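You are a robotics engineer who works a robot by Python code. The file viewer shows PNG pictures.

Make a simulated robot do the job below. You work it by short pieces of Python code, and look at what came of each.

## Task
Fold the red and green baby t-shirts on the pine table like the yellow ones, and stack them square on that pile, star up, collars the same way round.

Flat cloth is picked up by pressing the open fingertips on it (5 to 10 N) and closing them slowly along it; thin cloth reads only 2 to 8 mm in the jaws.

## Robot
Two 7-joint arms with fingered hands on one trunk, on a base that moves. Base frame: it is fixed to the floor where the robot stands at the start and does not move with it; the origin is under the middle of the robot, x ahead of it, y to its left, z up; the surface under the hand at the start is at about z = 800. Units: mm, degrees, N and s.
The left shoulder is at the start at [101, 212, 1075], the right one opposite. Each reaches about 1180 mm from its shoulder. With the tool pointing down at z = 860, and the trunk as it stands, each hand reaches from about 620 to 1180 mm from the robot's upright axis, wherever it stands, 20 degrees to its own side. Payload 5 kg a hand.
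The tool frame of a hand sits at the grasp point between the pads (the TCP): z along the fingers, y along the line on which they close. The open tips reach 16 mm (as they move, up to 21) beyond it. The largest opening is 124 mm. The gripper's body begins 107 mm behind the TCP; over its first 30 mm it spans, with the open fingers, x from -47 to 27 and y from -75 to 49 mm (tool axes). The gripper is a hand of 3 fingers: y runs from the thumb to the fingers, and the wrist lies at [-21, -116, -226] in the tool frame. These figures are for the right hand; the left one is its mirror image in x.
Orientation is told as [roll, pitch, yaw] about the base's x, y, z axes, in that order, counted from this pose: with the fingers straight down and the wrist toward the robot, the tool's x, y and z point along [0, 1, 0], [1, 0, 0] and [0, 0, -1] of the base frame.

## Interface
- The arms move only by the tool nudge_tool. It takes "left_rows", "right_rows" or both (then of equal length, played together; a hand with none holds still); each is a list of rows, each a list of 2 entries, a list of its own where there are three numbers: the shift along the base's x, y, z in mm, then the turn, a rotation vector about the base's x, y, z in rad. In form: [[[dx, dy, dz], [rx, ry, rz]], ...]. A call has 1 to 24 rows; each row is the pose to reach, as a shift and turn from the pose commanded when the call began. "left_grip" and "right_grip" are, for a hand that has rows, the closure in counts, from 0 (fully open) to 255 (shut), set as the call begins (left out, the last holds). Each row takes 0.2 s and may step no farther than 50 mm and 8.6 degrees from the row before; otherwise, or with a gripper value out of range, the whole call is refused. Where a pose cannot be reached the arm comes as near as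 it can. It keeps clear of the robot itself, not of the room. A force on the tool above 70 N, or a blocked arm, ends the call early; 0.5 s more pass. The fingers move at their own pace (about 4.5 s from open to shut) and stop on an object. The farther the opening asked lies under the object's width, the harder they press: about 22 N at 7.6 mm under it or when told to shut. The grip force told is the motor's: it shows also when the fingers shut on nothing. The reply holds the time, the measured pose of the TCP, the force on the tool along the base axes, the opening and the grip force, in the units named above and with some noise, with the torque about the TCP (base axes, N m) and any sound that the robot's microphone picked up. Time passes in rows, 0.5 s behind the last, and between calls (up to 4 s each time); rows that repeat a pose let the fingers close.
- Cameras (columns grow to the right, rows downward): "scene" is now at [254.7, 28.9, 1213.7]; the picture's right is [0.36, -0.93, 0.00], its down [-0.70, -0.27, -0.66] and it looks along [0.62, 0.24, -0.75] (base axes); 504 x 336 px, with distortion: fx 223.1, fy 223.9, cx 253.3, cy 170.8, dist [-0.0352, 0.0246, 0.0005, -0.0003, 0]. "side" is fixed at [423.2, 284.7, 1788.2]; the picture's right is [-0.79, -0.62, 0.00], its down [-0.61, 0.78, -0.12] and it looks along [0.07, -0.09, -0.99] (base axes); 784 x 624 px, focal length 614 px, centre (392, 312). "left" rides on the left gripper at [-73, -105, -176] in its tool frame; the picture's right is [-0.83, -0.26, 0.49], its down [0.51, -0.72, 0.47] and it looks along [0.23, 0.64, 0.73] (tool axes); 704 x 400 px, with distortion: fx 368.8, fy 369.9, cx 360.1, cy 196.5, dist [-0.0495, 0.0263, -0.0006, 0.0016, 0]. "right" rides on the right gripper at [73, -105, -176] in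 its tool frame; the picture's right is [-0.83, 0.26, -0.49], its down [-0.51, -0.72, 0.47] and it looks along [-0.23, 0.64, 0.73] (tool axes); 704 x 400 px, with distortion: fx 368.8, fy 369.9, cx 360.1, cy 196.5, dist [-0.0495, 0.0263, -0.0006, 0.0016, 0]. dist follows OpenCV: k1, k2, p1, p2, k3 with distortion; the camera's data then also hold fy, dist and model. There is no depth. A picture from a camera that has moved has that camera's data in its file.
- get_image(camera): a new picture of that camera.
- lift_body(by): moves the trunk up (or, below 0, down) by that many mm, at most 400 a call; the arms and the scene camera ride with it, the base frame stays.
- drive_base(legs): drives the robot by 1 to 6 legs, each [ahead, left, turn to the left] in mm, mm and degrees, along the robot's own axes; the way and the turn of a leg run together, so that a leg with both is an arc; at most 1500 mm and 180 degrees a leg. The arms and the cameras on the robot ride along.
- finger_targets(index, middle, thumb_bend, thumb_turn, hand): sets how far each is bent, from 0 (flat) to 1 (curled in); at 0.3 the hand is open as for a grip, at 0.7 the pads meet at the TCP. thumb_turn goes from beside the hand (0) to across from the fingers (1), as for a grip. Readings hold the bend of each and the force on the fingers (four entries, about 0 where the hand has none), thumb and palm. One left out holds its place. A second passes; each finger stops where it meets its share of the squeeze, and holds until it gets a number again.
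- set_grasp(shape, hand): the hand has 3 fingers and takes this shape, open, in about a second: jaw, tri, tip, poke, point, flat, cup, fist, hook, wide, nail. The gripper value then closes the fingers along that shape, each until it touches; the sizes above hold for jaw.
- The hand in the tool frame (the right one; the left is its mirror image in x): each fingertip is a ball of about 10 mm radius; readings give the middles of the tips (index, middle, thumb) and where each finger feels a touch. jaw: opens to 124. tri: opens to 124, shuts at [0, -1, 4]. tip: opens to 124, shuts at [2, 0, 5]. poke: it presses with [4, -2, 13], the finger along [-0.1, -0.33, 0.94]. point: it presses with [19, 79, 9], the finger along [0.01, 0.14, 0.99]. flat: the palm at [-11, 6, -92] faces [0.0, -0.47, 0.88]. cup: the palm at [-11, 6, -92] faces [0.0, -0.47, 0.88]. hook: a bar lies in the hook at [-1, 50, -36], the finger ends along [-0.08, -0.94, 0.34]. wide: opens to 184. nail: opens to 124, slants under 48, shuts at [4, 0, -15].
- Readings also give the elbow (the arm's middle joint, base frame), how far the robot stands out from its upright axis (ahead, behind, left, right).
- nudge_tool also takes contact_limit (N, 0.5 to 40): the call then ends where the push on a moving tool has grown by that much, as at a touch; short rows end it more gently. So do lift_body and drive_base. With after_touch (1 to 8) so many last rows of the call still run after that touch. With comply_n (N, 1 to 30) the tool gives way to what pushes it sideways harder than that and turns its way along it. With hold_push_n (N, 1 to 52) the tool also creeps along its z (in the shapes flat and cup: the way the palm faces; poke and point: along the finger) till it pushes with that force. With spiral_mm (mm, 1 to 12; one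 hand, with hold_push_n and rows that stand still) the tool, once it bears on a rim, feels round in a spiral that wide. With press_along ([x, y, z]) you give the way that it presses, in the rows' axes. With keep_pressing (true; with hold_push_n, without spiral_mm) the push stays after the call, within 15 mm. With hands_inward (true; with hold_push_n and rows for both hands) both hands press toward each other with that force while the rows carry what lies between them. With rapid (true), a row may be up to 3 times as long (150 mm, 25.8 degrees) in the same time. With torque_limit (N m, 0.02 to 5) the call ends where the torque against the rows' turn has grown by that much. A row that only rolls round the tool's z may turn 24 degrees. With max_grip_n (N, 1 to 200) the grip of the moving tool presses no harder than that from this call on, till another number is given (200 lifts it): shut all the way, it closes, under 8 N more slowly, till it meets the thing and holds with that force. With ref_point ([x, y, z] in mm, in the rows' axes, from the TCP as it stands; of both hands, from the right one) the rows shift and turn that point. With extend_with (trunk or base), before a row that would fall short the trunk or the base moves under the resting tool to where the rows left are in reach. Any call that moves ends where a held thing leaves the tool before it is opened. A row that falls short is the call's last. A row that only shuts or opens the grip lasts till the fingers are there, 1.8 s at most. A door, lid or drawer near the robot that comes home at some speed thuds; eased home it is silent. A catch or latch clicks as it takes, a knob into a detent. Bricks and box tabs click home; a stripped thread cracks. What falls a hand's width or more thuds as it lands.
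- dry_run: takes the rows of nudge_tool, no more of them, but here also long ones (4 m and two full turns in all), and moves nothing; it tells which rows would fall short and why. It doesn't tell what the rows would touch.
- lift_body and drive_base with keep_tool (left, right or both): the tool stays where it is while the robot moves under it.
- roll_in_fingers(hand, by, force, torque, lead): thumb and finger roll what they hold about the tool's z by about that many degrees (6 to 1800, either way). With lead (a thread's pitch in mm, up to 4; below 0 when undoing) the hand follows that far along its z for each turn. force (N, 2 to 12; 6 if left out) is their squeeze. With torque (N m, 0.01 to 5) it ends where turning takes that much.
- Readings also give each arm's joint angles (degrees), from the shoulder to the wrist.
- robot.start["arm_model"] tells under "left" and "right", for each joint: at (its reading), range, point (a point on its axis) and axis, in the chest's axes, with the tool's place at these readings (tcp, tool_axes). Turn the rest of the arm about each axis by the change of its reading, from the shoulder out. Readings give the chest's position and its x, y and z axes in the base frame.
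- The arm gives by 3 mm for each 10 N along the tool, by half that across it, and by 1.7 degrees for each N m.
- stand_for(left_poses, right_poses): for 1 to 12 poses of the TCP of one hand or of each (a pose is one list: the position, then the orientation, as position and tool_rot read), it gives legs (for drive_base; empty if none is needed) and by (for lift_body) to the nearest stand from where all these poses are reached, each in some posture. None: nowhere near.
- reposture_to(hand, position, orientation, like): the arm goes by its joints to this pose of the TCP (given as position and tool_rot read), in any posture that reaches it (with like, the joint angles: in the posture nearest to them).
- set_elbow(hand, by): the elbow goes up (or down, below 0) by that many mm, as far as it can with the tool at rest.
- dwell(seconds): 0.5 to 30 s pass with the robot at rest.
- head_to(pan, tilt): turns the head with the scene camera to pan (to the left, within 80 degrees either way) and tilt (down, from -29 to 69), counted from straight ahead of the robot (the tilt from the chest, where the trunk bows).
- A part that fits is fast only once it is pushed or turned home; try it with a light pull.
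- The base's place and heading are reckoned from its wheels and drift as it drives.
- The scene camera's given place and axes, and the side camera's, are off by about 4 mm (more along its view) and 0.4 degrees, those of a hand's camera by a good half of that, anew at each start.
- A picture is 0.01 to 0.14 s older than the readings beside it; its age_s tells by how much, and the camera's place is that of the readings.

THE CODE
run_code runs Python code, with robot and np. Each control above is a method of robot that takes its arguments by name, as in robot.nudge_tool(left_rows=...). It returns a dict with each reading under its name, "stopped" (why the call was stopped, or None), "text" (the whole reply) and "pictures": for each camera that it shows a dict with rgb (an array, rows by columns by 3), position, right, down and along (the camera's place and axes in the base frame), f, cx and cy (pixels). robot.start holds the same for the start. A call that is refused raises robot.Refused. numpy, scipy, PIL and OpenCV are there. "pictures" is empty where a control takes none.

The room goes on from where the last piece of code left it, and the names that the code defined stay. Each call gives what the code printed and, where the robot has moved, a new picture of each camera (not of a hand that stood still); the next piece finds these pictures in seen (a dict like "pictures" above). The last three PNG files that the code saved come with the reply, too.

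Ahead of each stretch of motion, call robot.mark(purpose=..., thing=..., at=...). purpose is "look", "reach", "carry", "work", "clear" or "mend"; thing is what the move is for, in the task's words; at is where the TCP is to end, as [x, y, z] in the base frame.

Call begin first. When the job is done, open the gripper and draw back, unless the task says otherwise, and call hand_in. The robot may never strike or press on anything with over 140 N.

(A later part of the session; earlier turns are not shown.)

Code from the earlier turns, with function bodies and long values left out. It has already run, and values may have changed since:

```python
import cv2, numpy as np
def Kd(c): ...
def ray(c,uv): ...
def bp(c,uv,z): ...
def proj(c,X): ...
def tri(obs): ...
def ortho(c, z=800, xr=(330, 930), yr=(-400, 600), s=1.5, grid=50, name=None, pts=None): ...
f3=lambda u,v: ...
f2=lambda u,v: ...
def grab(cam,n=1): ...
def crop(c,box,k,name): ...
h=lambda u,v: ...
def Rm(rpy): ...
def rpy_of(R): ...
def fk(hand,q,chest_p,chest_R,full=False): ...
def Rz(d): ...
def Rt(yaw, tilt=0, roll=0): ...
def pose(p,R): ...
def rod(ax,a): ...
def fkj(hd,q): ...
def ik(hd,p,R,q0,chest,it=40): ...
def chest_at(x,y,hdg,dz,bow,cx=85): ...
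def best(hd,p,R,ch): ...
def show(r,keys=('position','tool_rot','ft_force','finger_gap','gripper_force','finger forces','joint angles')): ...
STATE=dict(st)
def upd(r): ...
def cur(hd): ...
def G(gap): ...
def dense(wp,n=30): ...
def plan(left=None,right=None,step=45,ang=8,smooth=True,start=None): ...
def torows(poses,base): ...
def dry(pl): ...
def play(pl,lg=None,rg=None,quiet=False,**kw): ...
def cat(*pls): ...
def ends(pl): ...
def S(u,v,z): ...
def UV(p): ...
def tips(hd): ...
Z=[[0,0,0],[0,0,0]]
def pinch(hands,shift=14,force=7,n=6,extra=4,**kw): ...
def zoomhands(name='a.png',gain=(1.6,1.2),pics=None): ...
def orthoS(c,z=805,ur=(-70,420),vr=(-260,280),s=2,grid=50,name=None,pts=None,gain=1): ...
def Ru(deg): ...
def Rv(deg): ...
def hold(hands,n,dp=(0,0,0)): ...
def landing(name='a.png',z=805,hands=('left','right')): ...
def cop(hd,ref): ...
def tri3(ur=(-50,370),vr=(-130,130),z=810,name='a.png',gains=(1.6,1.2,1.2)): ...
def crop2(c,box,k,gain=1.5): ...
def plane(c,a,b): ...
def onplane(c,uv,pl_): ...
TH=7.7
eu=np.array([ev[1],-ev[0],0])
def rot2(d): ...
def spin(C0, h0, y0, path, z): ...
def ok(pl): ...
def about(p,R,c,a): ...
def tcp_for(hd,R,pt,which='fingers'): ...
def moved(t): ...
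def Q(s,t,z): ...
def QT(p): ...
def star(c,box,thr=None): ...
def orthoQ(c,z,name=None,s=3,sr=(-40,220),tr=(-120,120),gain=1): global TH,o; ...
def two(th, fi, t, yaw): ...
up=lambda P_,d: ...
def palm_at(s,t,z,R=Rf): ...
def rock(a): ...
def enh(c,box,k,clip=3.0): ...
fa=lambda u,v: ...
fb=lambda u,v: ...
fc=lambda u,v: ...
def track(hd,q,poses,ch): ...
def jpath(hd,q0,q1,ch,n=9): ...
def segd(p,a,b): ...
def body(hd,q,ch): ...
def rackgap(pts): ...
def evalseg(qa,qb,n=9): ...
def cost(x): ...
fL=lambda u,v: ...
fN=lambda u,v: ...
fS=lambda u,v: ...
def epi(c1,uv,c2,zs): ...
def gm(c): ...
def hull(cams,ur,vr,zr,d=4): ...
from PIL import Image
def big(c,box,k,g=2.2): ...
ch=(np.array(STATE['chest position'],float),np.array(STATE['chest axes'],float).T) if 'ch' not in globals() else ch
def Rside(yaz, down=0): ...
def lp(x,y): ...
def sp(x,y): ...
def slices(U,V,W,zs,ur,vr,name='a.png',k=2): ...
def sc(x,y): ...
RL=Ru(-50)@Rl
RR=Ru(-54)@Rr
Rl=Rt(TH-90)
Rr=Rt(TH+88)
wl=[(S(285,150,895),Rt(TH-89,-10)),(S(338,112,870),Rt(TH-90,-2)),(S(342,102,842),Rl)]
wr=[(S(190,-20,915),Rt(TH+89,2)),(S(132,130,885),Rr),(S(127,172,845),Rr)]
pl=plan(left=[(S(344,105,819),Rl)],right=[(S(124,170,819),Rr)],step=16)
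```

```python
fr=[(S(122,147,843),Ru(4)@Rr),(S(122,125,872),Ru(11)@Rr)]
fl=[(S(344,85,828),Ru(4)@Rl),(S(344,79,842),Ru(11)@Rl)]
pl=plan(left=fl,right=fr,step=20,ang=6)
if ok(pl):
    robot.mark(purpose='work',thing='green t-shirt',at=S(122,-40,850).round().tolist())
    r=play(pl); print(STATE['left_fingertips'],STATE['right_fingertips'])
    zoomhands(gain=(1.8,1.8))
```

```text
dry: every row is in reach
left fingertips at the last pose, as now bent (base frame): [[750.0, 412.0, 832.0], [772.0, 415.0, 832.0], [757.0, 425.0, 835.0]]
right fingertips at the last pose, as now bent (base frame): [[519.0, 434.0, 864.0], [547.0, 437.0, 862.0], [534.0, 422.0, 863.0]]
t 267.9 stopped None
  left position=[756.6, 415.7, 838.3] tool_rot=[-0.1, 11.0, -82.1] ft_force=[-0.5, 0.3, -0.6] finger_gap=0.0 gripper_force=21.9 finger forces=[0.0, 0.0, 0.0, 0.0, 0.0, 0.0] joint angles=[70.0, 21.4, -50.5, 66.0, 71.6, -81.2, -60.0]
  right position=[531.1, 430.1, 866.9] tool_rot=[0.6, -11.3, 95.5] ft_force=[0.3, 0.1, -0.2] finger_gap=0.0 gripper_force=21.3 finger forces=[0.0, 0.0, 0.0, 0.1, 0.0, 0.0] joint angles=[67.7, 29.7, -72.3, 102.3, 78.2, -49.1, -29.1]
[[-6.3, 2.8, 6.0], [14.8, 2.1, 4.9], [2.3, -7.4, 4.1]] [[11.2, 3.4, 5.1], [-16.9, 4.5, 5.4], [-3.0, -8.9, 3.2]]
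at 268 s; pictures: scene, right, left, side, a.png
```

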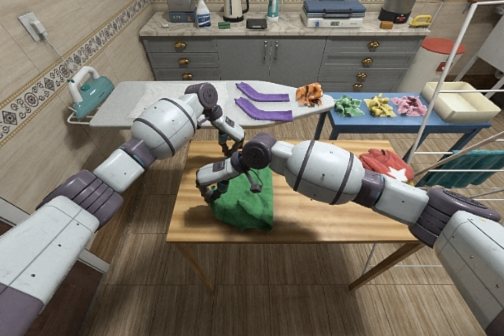

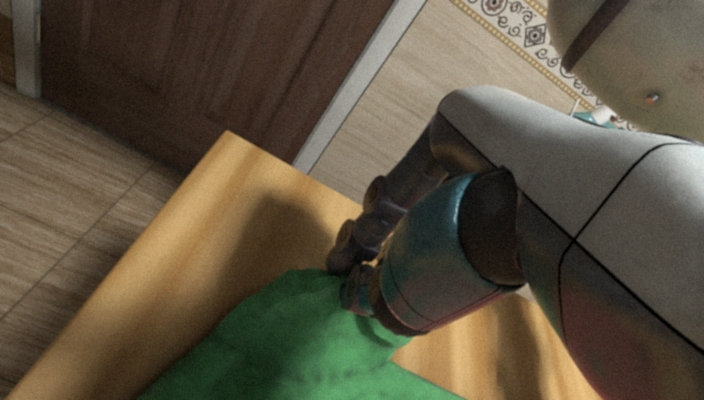

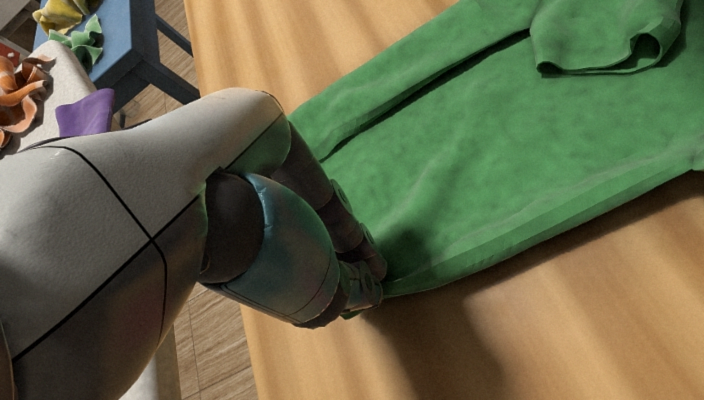

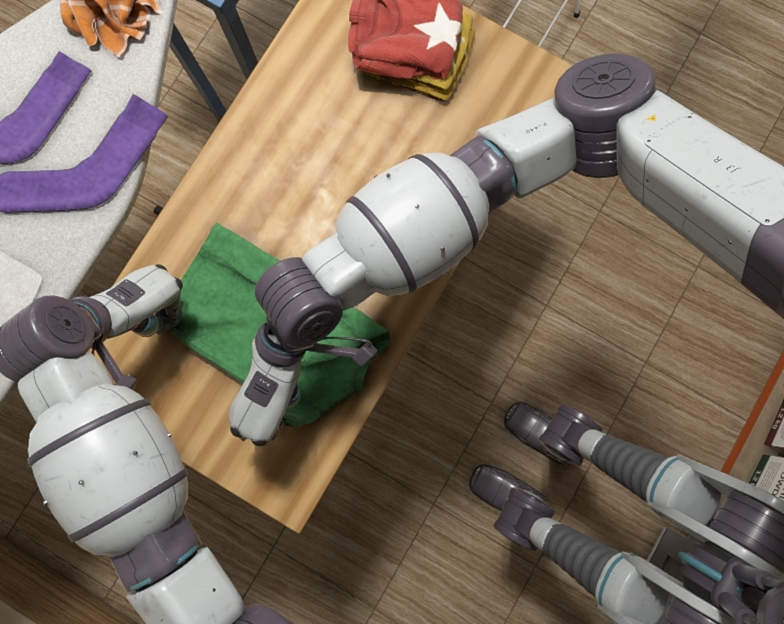

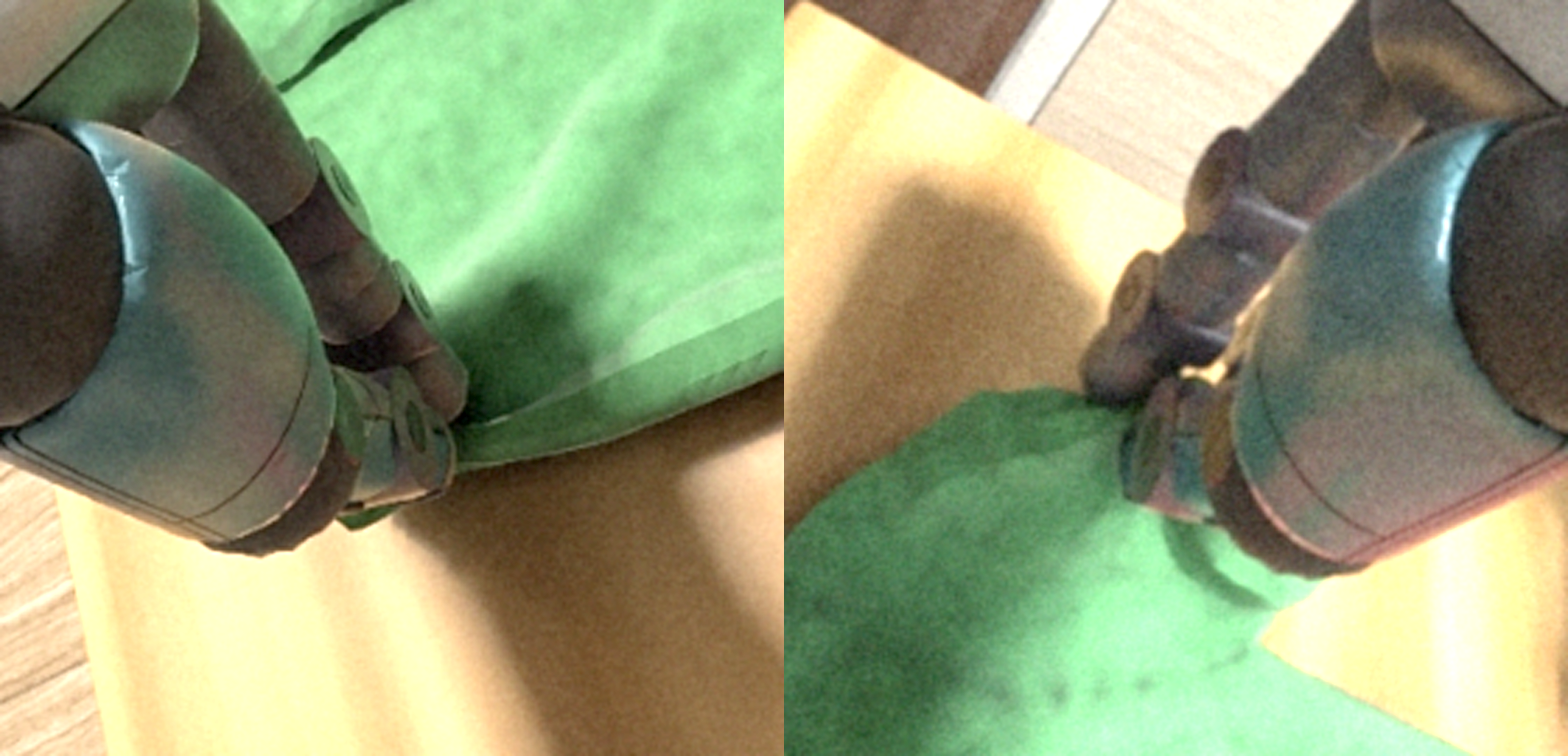

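```python
fr=[(S(122,100,892),Ru(18)@Rr),(S(122,52,903),Ru(30)@Rr),(S(122,5,888),Ru(43)@Rr),(S(123,-26,866),Ru(50)@Rr)]
fl=[(S(344,70,850),Ru(18)@Rl),(S(344,50,856),Ru(30)@Rl),(S(344,25,849),Ru(44)@Rl),(S(344,7,839),Ru(54)@Rl)]
pl=plan(left=fl,right=fr,step=22,ang=6)
if ok(pl):
    robot.mark(purpose='work',thing='green t-shirt',at=fr[-1][0].round().tolist())
    r=play(pl); print(STATE['left_fingertips'],STATE['right_fingertips'])
    cs={k:grab(k,4) for k in ['scene','side','left','right']}
    Image.fromarray(np.hstack([orthoS(cs[k],815,ur=(0,400),vr=(-120,120),s=2.2,gain=g_) for k,g_ in (('side',1.7),('scene',1.9),('left',1.7))])).save('a.png')
```

```text
dry: every row is in reach
left fingertips at the last pose, as now bent (base frame): [[759.0, 344.0, 832.0], [780.0, 348.0, 833.0], [767.0, 351.0, 842.0]]
right fingertips at the last pose, as now bent (base frame): [[539.0, 287.0, 867.0], [567.0, 291.0, 866.0], [554.0, 279.0, 858.0]]
t 270.7 stopped None
  left position=[766.0, 342.2, 837.5] tool_rot=[-0.2, 53.9, -82.3] ft_force=[0.0, 0.0, -1.4] finger_gap=0.0 gripper_force=21.8 finger forces=[0.0, 0.0, 0.0, 0.1, 0.0, 0.1] joint angles=[81.3, 0.5, -72.6, 47.0, 47.7, -95.9, -45.8]
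  right position=[550.5, 281.4, 866.0] tool_rot=[2.0, -50.0, 94.7] ft_force=[0.2, -0.2, -0.3] finger_gap=0.0 gripper_force=22.5 finger forces=[0.0, 0.0, 0.0, 0.1, 0.0, 0.0] joint angles=[38.7, 38.7, -41.7, 94.0, 131.8, -54.3, -91.2]
[[-6.3, 2.8, 6.0], [14.7, 1.0, 3.5], [2.3, -7.4, 4.1]] [[11.2, 3.4, 5.1], [-17.0, 3.2, 6.7], [-3.0, -8.9, 3.2]]
at 271 s; pictures: scene, right, left, side, a.png
```

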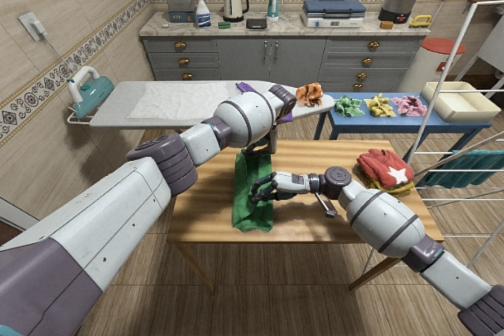

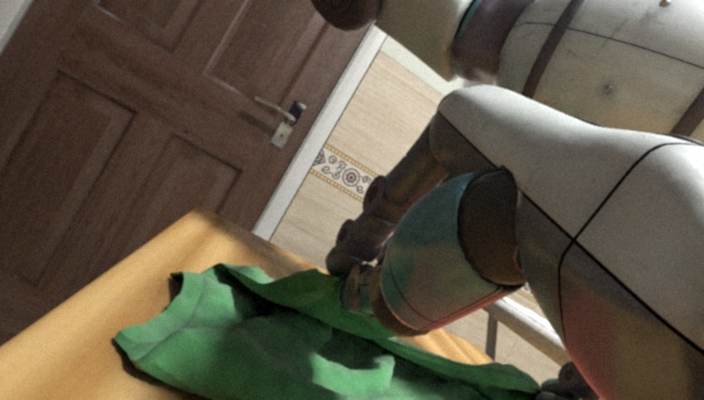

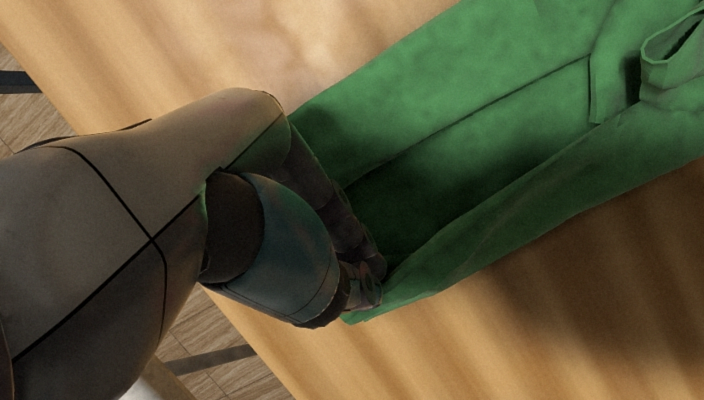

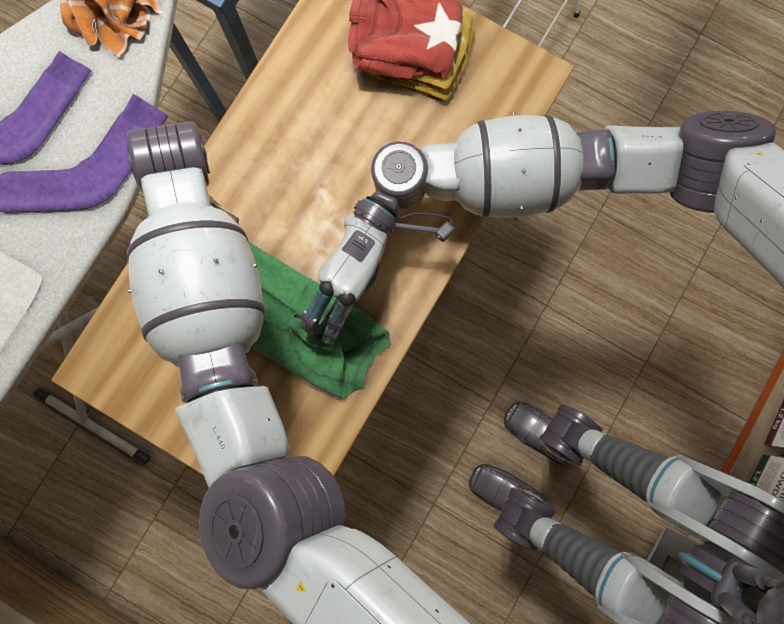

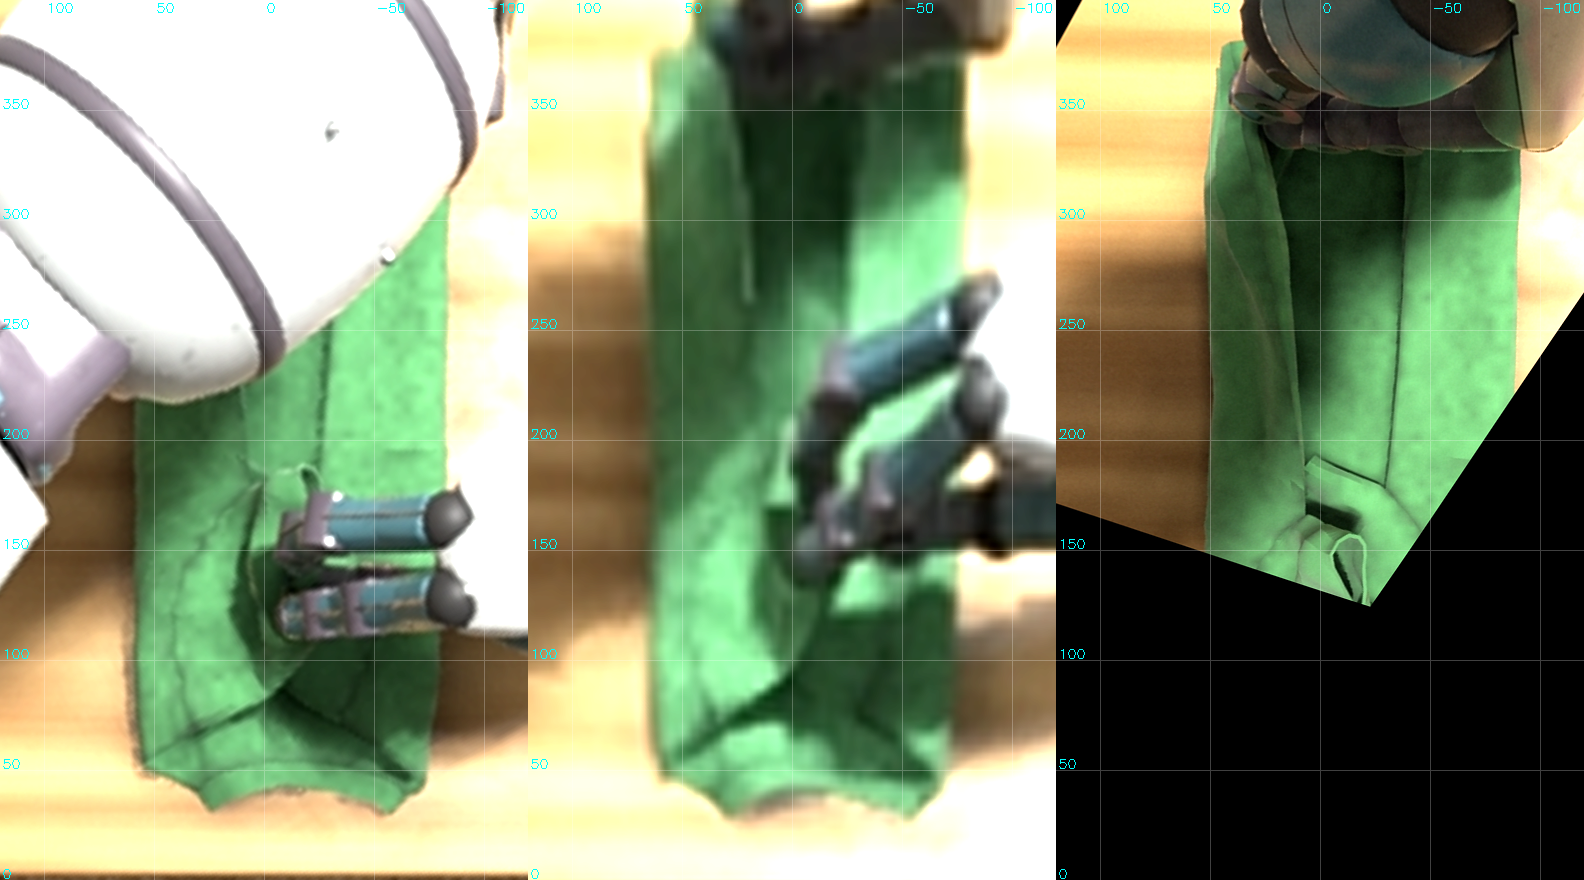

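```python
RR=Ru(50)@Rr; RL=Ru(54)@Rl
pl=plan(left=[(S(344,3,837),RL)],right=[(S(123,-35,861),RR)],step=9)
if ok(pl):
    r=play(pl,quiet=True)
    p0=hold(['left','right'],5,(0,0,10))
    wr=[(S(123,-58,882),RR),(S(118,-100,905),Ru(46)@Rr),(S(60,-150,900),Rt(TH+50,-46))]
    wl=[(S(344,-14,860),RL),(S(342,-26,892),Ru(42)@Rl),(S(310,20,930),Ru(4)@Rl)]
    pl=cat(p0,plan(left=wl,right=wr,step=35,ang=8,start=ends(p0)))
    if ok(pl):
        robot.mark(purpose='clear',thing='green t-shirt',at=wr[-1][0].round().tolist())
        r=play(pl,lg=G(30),rg=G(30))
        cs={k:grab(k,4) for k in ['scene','side','left','right']}
        Image.fromarray(np.hstack([orthoS(cs[k],815,ur=(0,400),vr=(-120,120),s=2.2,gain=g_) for k,g_ in (('side',1.7),('scene',1.9),('left',1.7))])).save('a.png')
```

```text
dry: every row is in reach
left fingertips at the last pose, as now bent (base frame): [[760.0, 342.0, 832.0], [780.0, 344.0, 833.0], [768.0, 349.0, 841.0]]
right fingertips at the last pose, as now bent (base frame): [[541.0, 278.0, 862.0], [569.0, 281.0, 860.0], [556.0, 270.0, 853.0]]
dry: every row is in reach
left fingertips at the last pose, as now bent (base frame): [[725.0, 349.0, 925.0], [746.0, 353.0, 926.0], [733.0, 361.0, 926.0]]
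right fingertips at the last pose, as now bent (base frame): [[500.0, 162.0, 900.0], [524.0, 147.0, 898.0], [506.0, 145.0, 892.0]]
t 276.0 stopped None
  left position=[730.0, 352.6, 930.4] tool_rot=[-0.3, 4.2, -82.3] ft_force=[-0.4, 0.1, -0.5] finger_gap=30.8 gripper_force=0.1 finger forces=[0.1, 0.1, 0.1, 0.0, 0.1, 0.0] joint angles=[69.5, 21.6, -45.5, 78.3, 74.5, -85.2, -50.8]
  right position=[504.9, 150.9, 900.5] tool_rot=[-0.2, -45.9, 57.7] ft_force=[0.5, -0.3, -0.3] finger_gap=30.9 gripper_force=0.0 finger forces=[0.0, 0.0, 0.1, 0.0, 0.0, 0.0] joint angles=[6.4, 57.5, -24.1, 124.0, 134.9, -8.6, -93.0]
at 276 s; pictures: scene, right, left, side, a.png
```

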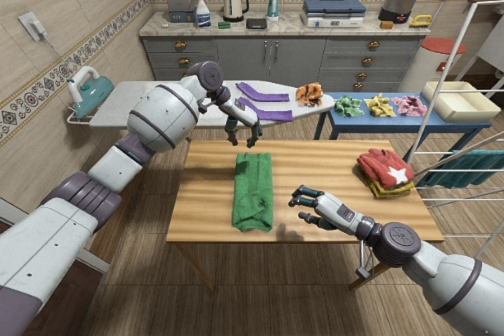

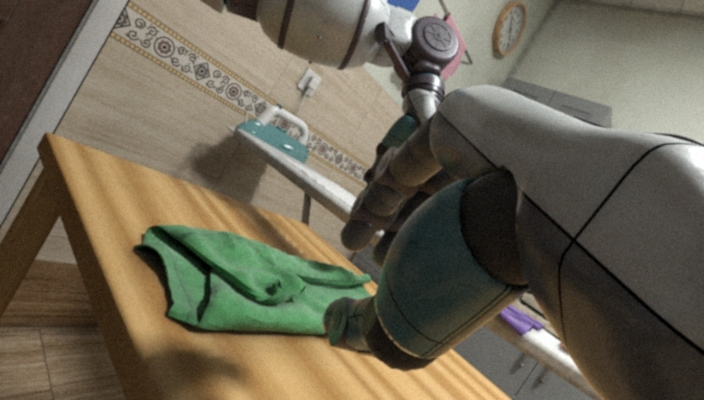

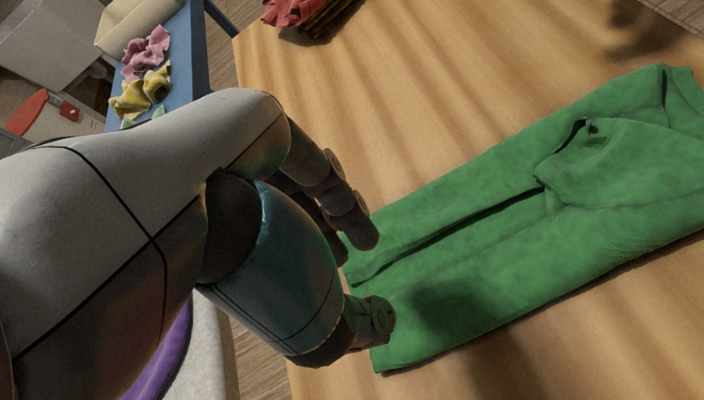

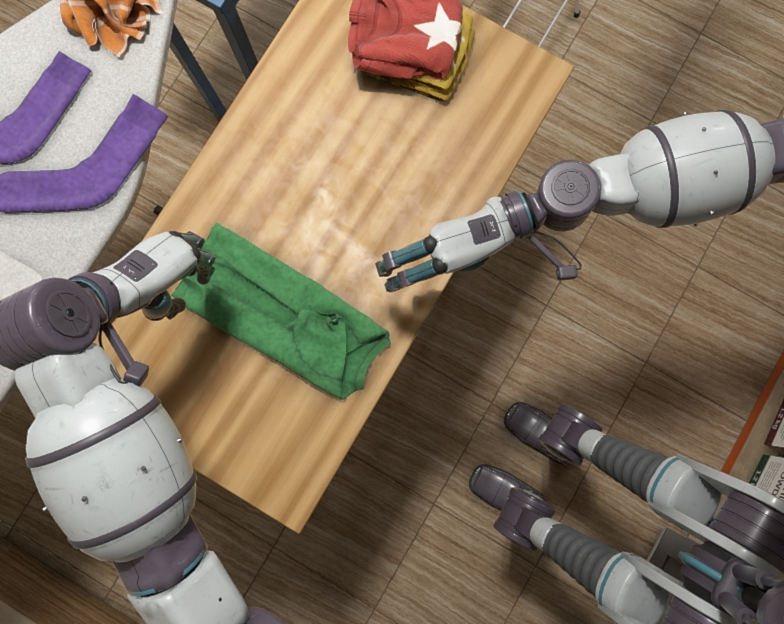

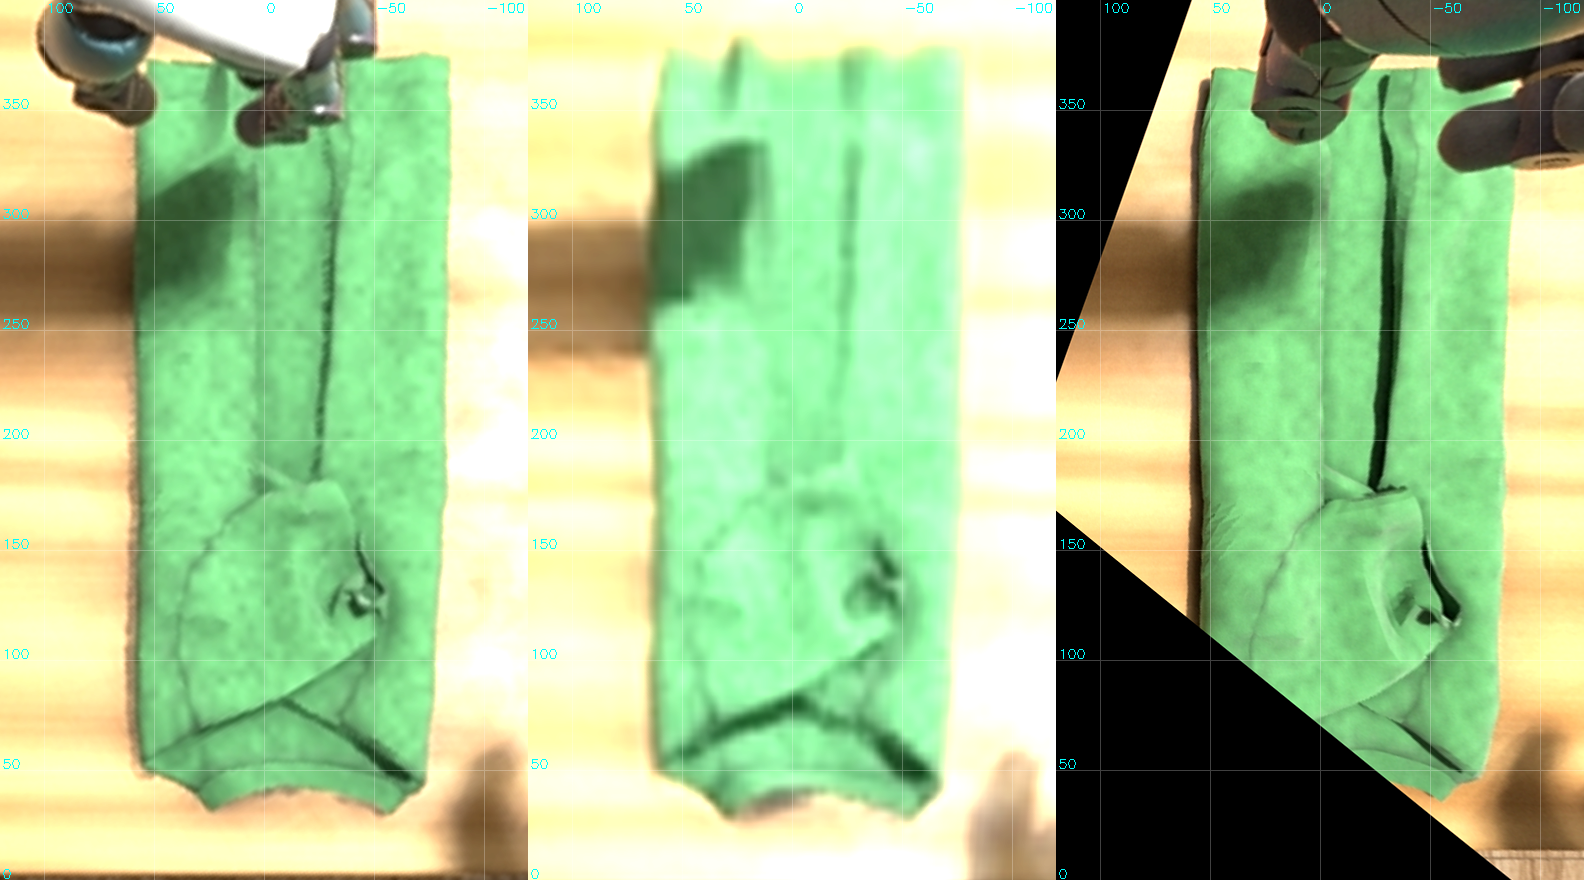

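```python
Re=Rt(TH+6,-50)
wr=[(S(45,-125,880),Rt(TH+32,-28)),(S(5,-70,862),Rt(TH+12,-36)),(S(-8,-25,835),Rt(TH+6,-47)),(S(0,-18,817),Re)]
wl=[(S(290,10,915),Rl),(S(255,0,890),Rl),(S(228,-12,860),Rl),(S(222,-13,838),Rl)]
pl=plan(left=wl,right=wr,step=35,ang=7)
q=np.array(STATE['right_joint angles'])
for p_,R_ in pl['right']:
    q,e,m,_=ik('right',p_,R_,q,ch,6); th=p_+R_@np.array([0,-52,3]); print(UV(p_).round(0),round(p_[2]),q.round(0),round(e,3),'thumb',UV(th).round(0),round(th[2]))
ok(pl)
cs={k:grab(k,6) for k in ['scene','side','left','right']}
Image.fromarray(big(cs['right'],(120,200,400,360),6,1.7)).save('a.png')
```

```text
[  56. -143.] 895 [ 16.  65. -38. 127. 135.   5. -89.] 0.0 thumb [  30. -169.] 859
[  52. -137.] 890 [ 31.  69. -57. 131. 143.  18. -92.] 0.0 thumb [  22. -163.] 857
[  48. -131.] 885 [  39.   68.  -66.  133.  154.   28. -100.] 0.0 thumb [  14. -155.] 855
[  43. -122.] 880 [  42.   66.  -70.  136.  161.   39. -105.] 0.0 thumb [   5. -146.] 853
[  32. -108.] 874 [  37.   62.  -69.  137.  152.   47. -102.] 0.0 thumb [  -7. -126.] 845
[ 20. -91.] 869 [  32.   57.  -69.  137.  144.   56. -100.] 0.0 thumb [ -19. -106.] 838
[  9. -75.] 863 [ 28.  51. -69. 137. 137.  63. -99.] 0.0 thumb [-30. -85.] 831
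[  0. -54.] 852 [ 25.  46. -70. 133. 126.  67. -97.] 0.0 thumb [-37. -60.] 817
[ -6. -32.] 839 [ 22.  41. -72. 128. 114.  69. -93.] 0.0 thumb [-40. -36.] 799
[  0. -18.] 817 [ 21.  38. -73. 122. 107.  69. -88.] 0.0 thumb [-31. -21.] 775
dry: every row is in reach
left fingertips at the last pose, as now bent (base frame): [[644.0, 281.0, 832.0], [667.0, 285.0, 832.0], [645.0, 333.0, 834.0]]
right fingertips at the last pose, as now bent (base frame): [[447.0, 285.0, 833.0], [452.0, 261.0, 833.0], [416.0, 269.0, 794.0]]
at 276 s; pictures: scene, side, a.png
```

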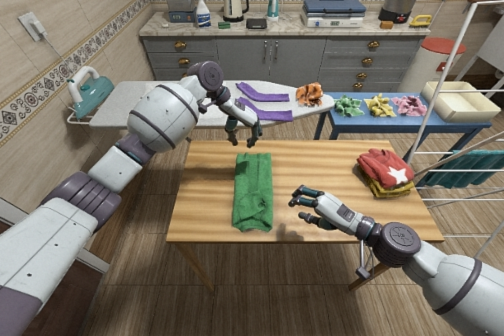

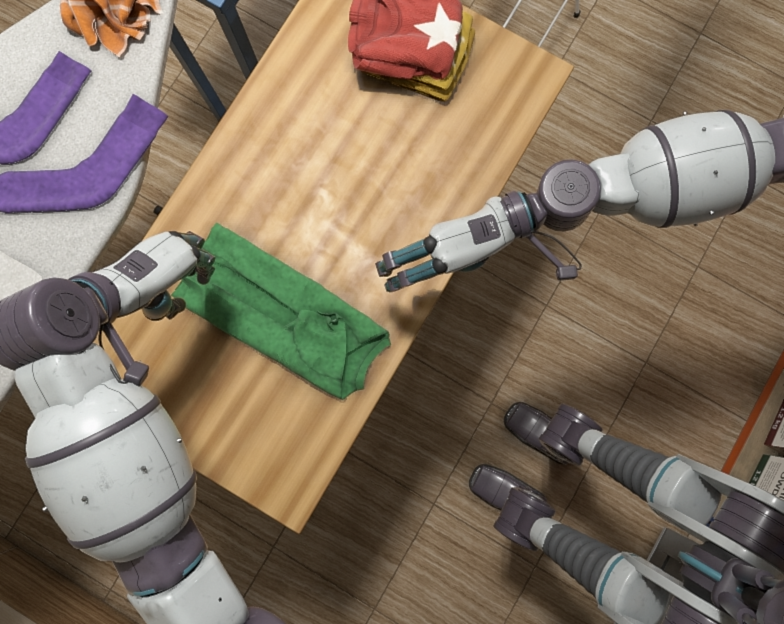

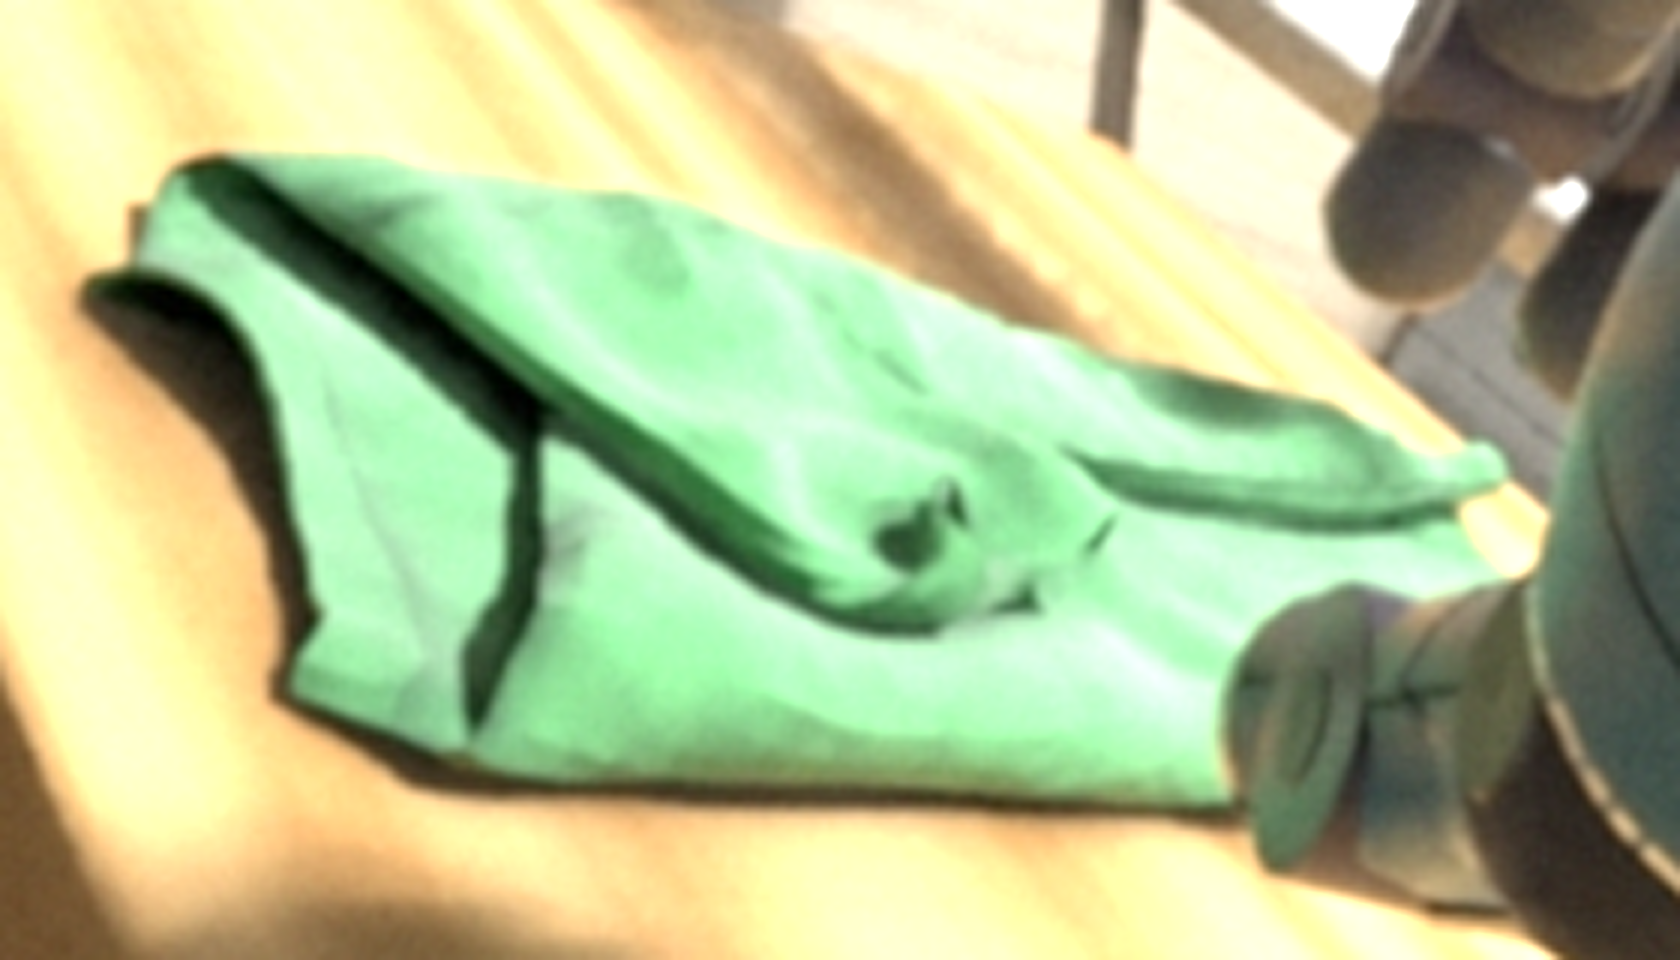

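```python
wr=[(S(72,-140,897),Rt(TH+47,-24)),(S(50,-105,882),Rt(TH+18,-24)),(S(0,-50,855),Rt(TH+8,-40)),(S(2,-18,819),Re)]
pl=plan(left=wl,right=wr,step=35,ang=7)
for it in (3,8):
  q=np.array(STATE['right_joint angles'])
  for p_,R_ in pl['right']:
    q,e,m,_=ik('right',p_,R_,q,ch,it); th=p_+R_@np.array([0,-52,3]); print(UV(p_).round(0),round(p_[2]),q.round(0),round(e,3),'thumb',UV(th).round(0),round(th[2]))
  print()
ok(pl)
```

```text
[  63. -146.] 899 [ 25.  68. -46. 126. 135.   3. -86.] 0.0 thumb [  38. -175.] 864
[  67. -144.] 898 [ 55.  72. -77. 128. 152.  12. -94.] 0.0 thumb [  39. -175.] 868
[  70. -140.] 897 [  77.   71.  -99.  130.  164.   18. -104.] 0.078 thumb [  39. -173.] 871
[  68. -134.] 894 [  81.   69. -104.  132.  164.   27. -101.] 0.085 thumb [  34. -165.] 871
[  63. -126.] 891 [  78.   67. -103.  134.  164.   37.  -97.] 0.025 thumb [  26. -153.] 867
[  58. -118.] 888 [  75.   65. -102.  136.  163.   48.  -93.] 0.0 thumb [  18. -141.] 864
[  53. -110.] 884 [  73.   61. -102.  137.  162.   58.  -91.] 0.0 thumb [  10. -127.] 860
[ 43. -98.] 878 [  69.   57. -101.  138.  157.   68.  -88.] 0.0 thumb [  -0. -111.] 853
[ 26. -79.] 869 [  63.   53. -102.  137.  146.   77.  -85.] 0.0 thumb [-16. -88.] 839
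[  9. -59.] 859 [  58.   48. -103.  135.  135.   84.  -84.] 0.0 thumb [-30. -66.] 825
[  1. -39.] 843 [  54.   43. -105.  130.  126.   89.  -82.] 0.0 thumb [-35. -44.] 805
[  2. -18.] 819 [  51.   38. -106.  123.  117.   92.  -79.] 0.0 thumb [-29. -21.] 777

[  63. -146.] 899 [ 27.  69. -48. 126. 126.   4. -76.] 0.0 thumb [  38. -175.] 864
[  67. -144.] 898 [ 61.  72. -84. 128. 145.  13. -86.] 0.0 thumb [  39. -175.] 868
[  70. -140.] 897 [  87.   70. -110.  130.  160.   19.  -93.] 0.0 thumb [  39. -173.] 871
[  68. -134.] 894 [  94.   67. -119.  132.  160.   28.  -89.] 0.0 thumb [  34. -165.] 871
[  63. -126.] 891 [  93.   65. -120.  134.  159.   39.  -86.] 0.0 thumb [  26. -153.] 867
[  58. -118.] 888 [  88.   62. -117.  136.  160.   50.  -85.] 0.0 thumb [  18. -141.] 864
[  53. -110.] 884 [  82.   60. -112.  137.  161.   60.  -85.] 0.0 thumb [  10. -127.] 860
[ 43. -98.] 878 [  74.   57. -107.  138.  157.   70.  -85.] 0.0 thumb [  -0. -111.] 853
[ 26. -79.] 869 [  63.   53. -102.  137.  146.   77.  -85.] 0.0 thumb [-16. -88.] 839
[  9. -59.] 859 [ 52.  49. -97. 135. 134.  81. -87.] 0.0 thumb [-30. -66.] 825
[  1. -39.] 843 [ 42.  44. -92. 130. 123.  82. -87.] 0.0 thumb [-35. -44.] 805
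[  2. -18.] 819 [ 35.  40. -87. 123. 111.  79. -84.] 0.0 thumb [-29. -21.] 777

dry: every row is in reach
left fingertips at the last pose, as now bent (base frame): [[644.0, 281.0, 832.0], [667.0, 285.0, 832.0], [645.0, 333.0, 834.0]]
right fingertips at the last pose, as now bent (base frame): [[449.0, 285.0, 835.0], [454.0, 262.0, 835.0], [418.0, 269.0, 796.0]]
at 276 s; pictures: scene, side
```

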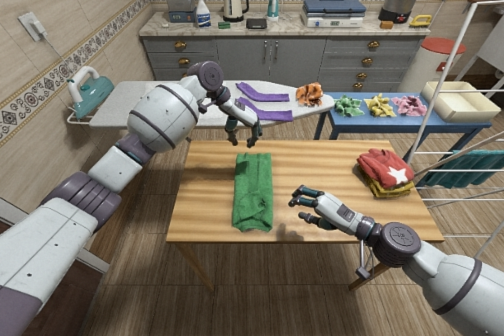

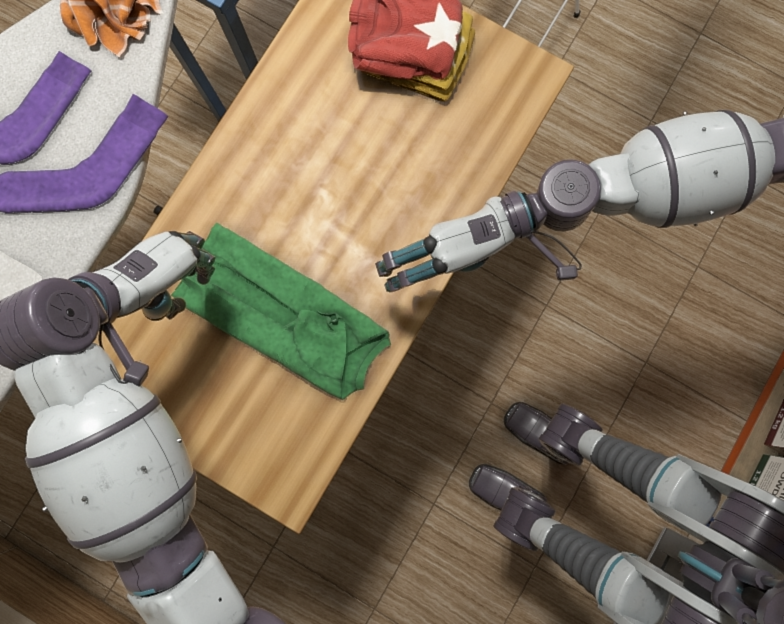

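```python
Y0=Rt(TH+6)
def Rf2(t): return Rv(t)@Y0
print((Rf2(-50)[:,2]@eu).round(2),(Re[:,2]@eu).round(2))
fold=[(S(-10,-18,825),Rf2(-50)),(S(10,-18,880),Rf2(-35)),(S(55,-18,920),Rf2(-15)),(S(110,-18,935),Rf2(10)),(S(170,-18,915),Rf2(30)),(S(225,-18,860),Rf2(52))]
cands={'A':[(S(45,-125,880),Rt(TH+32,-28)),(S(5,-70,862),Rt(TH+12,-36)),(S(-8,-25,835),Rt(TH+6,-47)),(S(2,-18,819),Re)],
'B':wr,
'C':[(S(72,-140,897),Rt(TH+56,-32)),(S(75,-125,890),Rt(TH+42,-14)),(S(50,-100,878),Rt(TH+16,-20)),(S(0,-50,855),Rt(TH+8,-40)),(S(2,-18,819),Re)]}
for k,w in cands.items():
    print(k); r=robot.dry_run(right_rows=torows(w+fold,cur('right'))); print(r['text']); print([x for x in r if x not in('text',)])
```

```text
0.77 0.76
A
right hand would fall short: row 8, 9, 10 (row 8: joint 5, 7 at its end (1 is at the shoulder); short by 31.0 mm and 14.0 degrees; the last pose is in reach with the trunk moved by -50.0 mm; with extend_with the robot looks for a place from which the rows are in reach)
right fingertips at the last pose, as now bent (base frame): [[662.0, 314.0, 838.0], [666.0, 291.0, 836.0], [634.0, 297.0, 878.0]]
['stopped', 'right hand would fall short', 'right fingertips at the last pose, as now bent (base frame)', 'pictures']
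B
right hand would fall short: row 8, 9, 10 (row 8: joint 5, 7 at its end (1 is at the shoulder); short by 31.0 mm and 14.0 degrees; the last pose is in reach with the trunk moved by -50.0 mm; with extend_with the robot looks for a place from which the rows are in reach)
right fingertips at the last pose, as now bent (base frame): [[662.0, 314.0, 838.0], [666.0, 291.0, 836.0], [634.0, 297.0, 878.0]]
['stopped', 'right hand would fall short', 'right fingertips at the last pose, as now bent (base frame)', 'pictures']
C
right hand would fall short: row 5, 11 (row 5: the arm would meet the robot's body; short by 12.0 mm and 3.0 degrees; the last pose is in reach with the trunk moved by -50.0 mm; with extend_with the robot looks for a place from which the rows are in reach)
right fingertips at the last pose, as now bent (base frame): [[662.0, 314.0, 838.0], [666.0, 291.0, 836.0], [634.0, 297.0, 878.0]]
['stopped', 'right hand would fall short', 'right fingertips at the last pose, as now bent (base frame)', 'pictures']
at 276 s; pictures: scene, side
```

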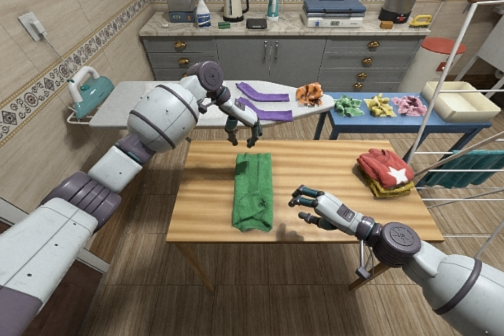

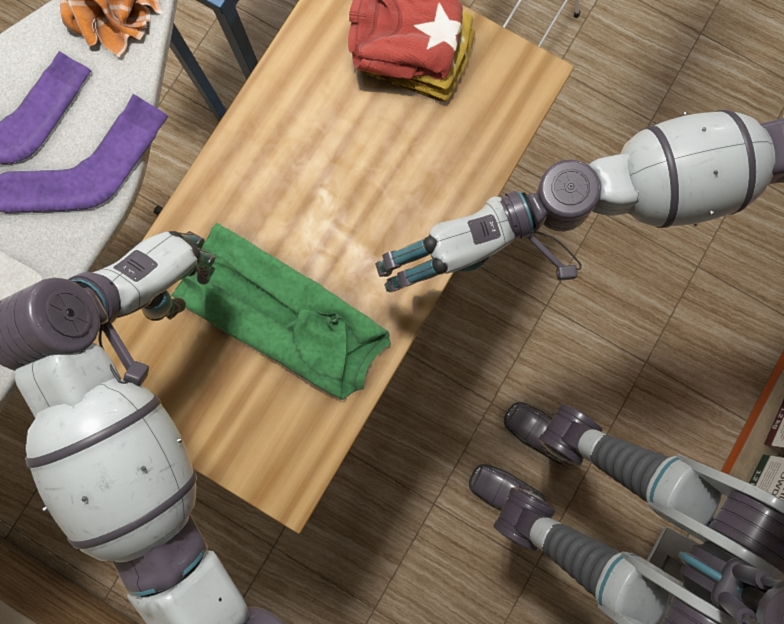

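```python
def test(yo,tl,vv=-18,pre=None):
    Y=Rt(TH+yo); F=lambda t: Rv(t)@Y
    w=(pre or [(S(72,-140,897),Rt(TH+56,-32)),(S(75,-125,890),Rt(TH+42,-14)),(S(50,-100,878),Rt(TH+max(yo,16)+4,-20))])+[(S(0,vv-32,855),F(tl+10)),(S(2,vv,819),F(tl))]
    fo=[(S(-10,vv,825),F(tl)),(S(10,vv,880),F(-35)),(S(55,vv,920),F(-15)),(S(110,vv,935),F(10)),(S(170,vv,915),F(30)),(S(225,vv,860),F(52))]
    L=[(S(222,-13,838),Rl)]*3+[(S(130,-13,830),Rl)]*(len(w)-3)+[(S(200,200,900),Rl)]*len(fo)
    r=robot.dry_run(right_rows=torows(w+fo,cur('right')),left_rows=torows(L,cur('left'))); print(yo,tl,vv,r['text'].split('\n')[0][:260])
for yo,tl in ((6,-50),(6,-42),(14,-50),(14,-44),(22,-50)): test(yo,tl)
test(6,-48,-60)
```

```text
6 -50 -18 every row is in reach
6 -42 -18 every row is in reach
14 -50 -18 every row is in reach
14 -44 -18 every row is in reach
22 -50 -18 every row is in reach
6 -48 -60 right hand would fall short: row 5 (row 5: the arm would meet the robot's body; short by 5.0 mm and 1.0 degrees; another posture of the arm reaches the last pose; with extend_with the robot looks for a place from which the rows are in reach)
at 276 s; pictures: scene, side
```

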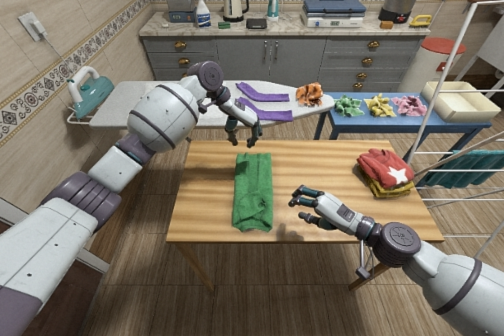

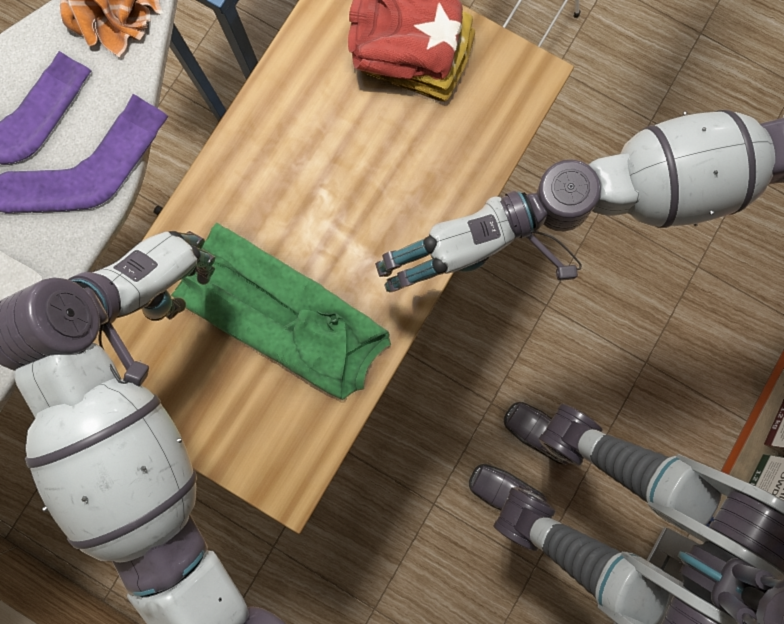

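```python
Y0=Rt(TH+5); Re=Rf2(-46)
wr=[(S(72,-140,897),Rt(TH+57,-31)),(S(75,-125,890),Rt(TH+42,-13)),(S(50,-100,880),Rt(TH+20,-20)),(S(4,-48,858),Rf2(-38)),(S(11,-18,823),Re)]
wl=[(S(295,15,922),Rl),(S(275,8,905),Rl),(S(250,0,885),Rl),(S(228,-10,862),Rl),(S(222,-13,836),Rl)]
pl=plan(left=wl,right=wr,step=35,ang=8)
print(len(pl['left']))
fo=[(S(-10,-18,825),Re),(S(10,-18,880),Rf2(-35)),(S(55,-18,920),Rf2(-15)),(S(110,-18,935),Rf2(10)),(S(170,-18,915),Rf2(30)),(S(225,-18,860),Rf2(52))]
chk={'right':pl['right']+fo,'left':pl['left']+[(S(200,200,900),Rl)]*6}
if ok(chk):
    robot.mark(purpose='reach',thing='green t-shirt',at=wr[-1][0].round().tolist())
    r=play(pl,lg=G(60),rg=G(82))
    print(UV(tips('right')).round(0),tips('right')[:,2].round(0),UV(tips('left')).round(0),tips('left')[:,2].round(0))
```

```text
13
dry: every row is in reach
left fingertips at the last pose, as now bent (base frame): [[593.0, 490.0, 894.0], [616.0, 493.0, 894.0], [594.0, 541.0, 896.0]]
right fingertips at the last pose, as now bent (base frame): [[662.0, 314.0, 838.0], [666.0, 290.0, 836.0], [634.0, 298.0, 878.0]]
t 280.9 stopped None
  left position=[647.9, 308.1, 835.1] tool_rot=[0.0, -0.2, -82.3] ft_force=[-0.6, 0.4, -0.2] finger_gap=57.6 gripper_force=0.0 finger forces=[0.1, 0.0, 0.0, 0.0, 0.1, 0.1] joint angles=[56.7, 24.1, -46.1, 88.6, 71.4, -76.4, -49.3]
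  right position=[440.4, 273.4, 823.1] tool_rot=[-5.3, -45.8, 15.0] ft_force=[0.2, -0.4, -0.5] finger_gap=80.8 gripper_force=0.0 finger forces=[0.0, 0.0, 0.0, 0.0, 0.0, 0.0] joint angles=[-9.7, 12.5, -33.3, 124.2, -74.2, -33.6, 66.1]
[[ 49.  -6.]
 [ 52. -31.]
 [-21. -24.]] [855. 857. 783.] [[214. -51.]
 [238. -52.]
 [222.  28.]] [830. 830. 832.]
at 281 s; pictures: scene, right, left, side
```

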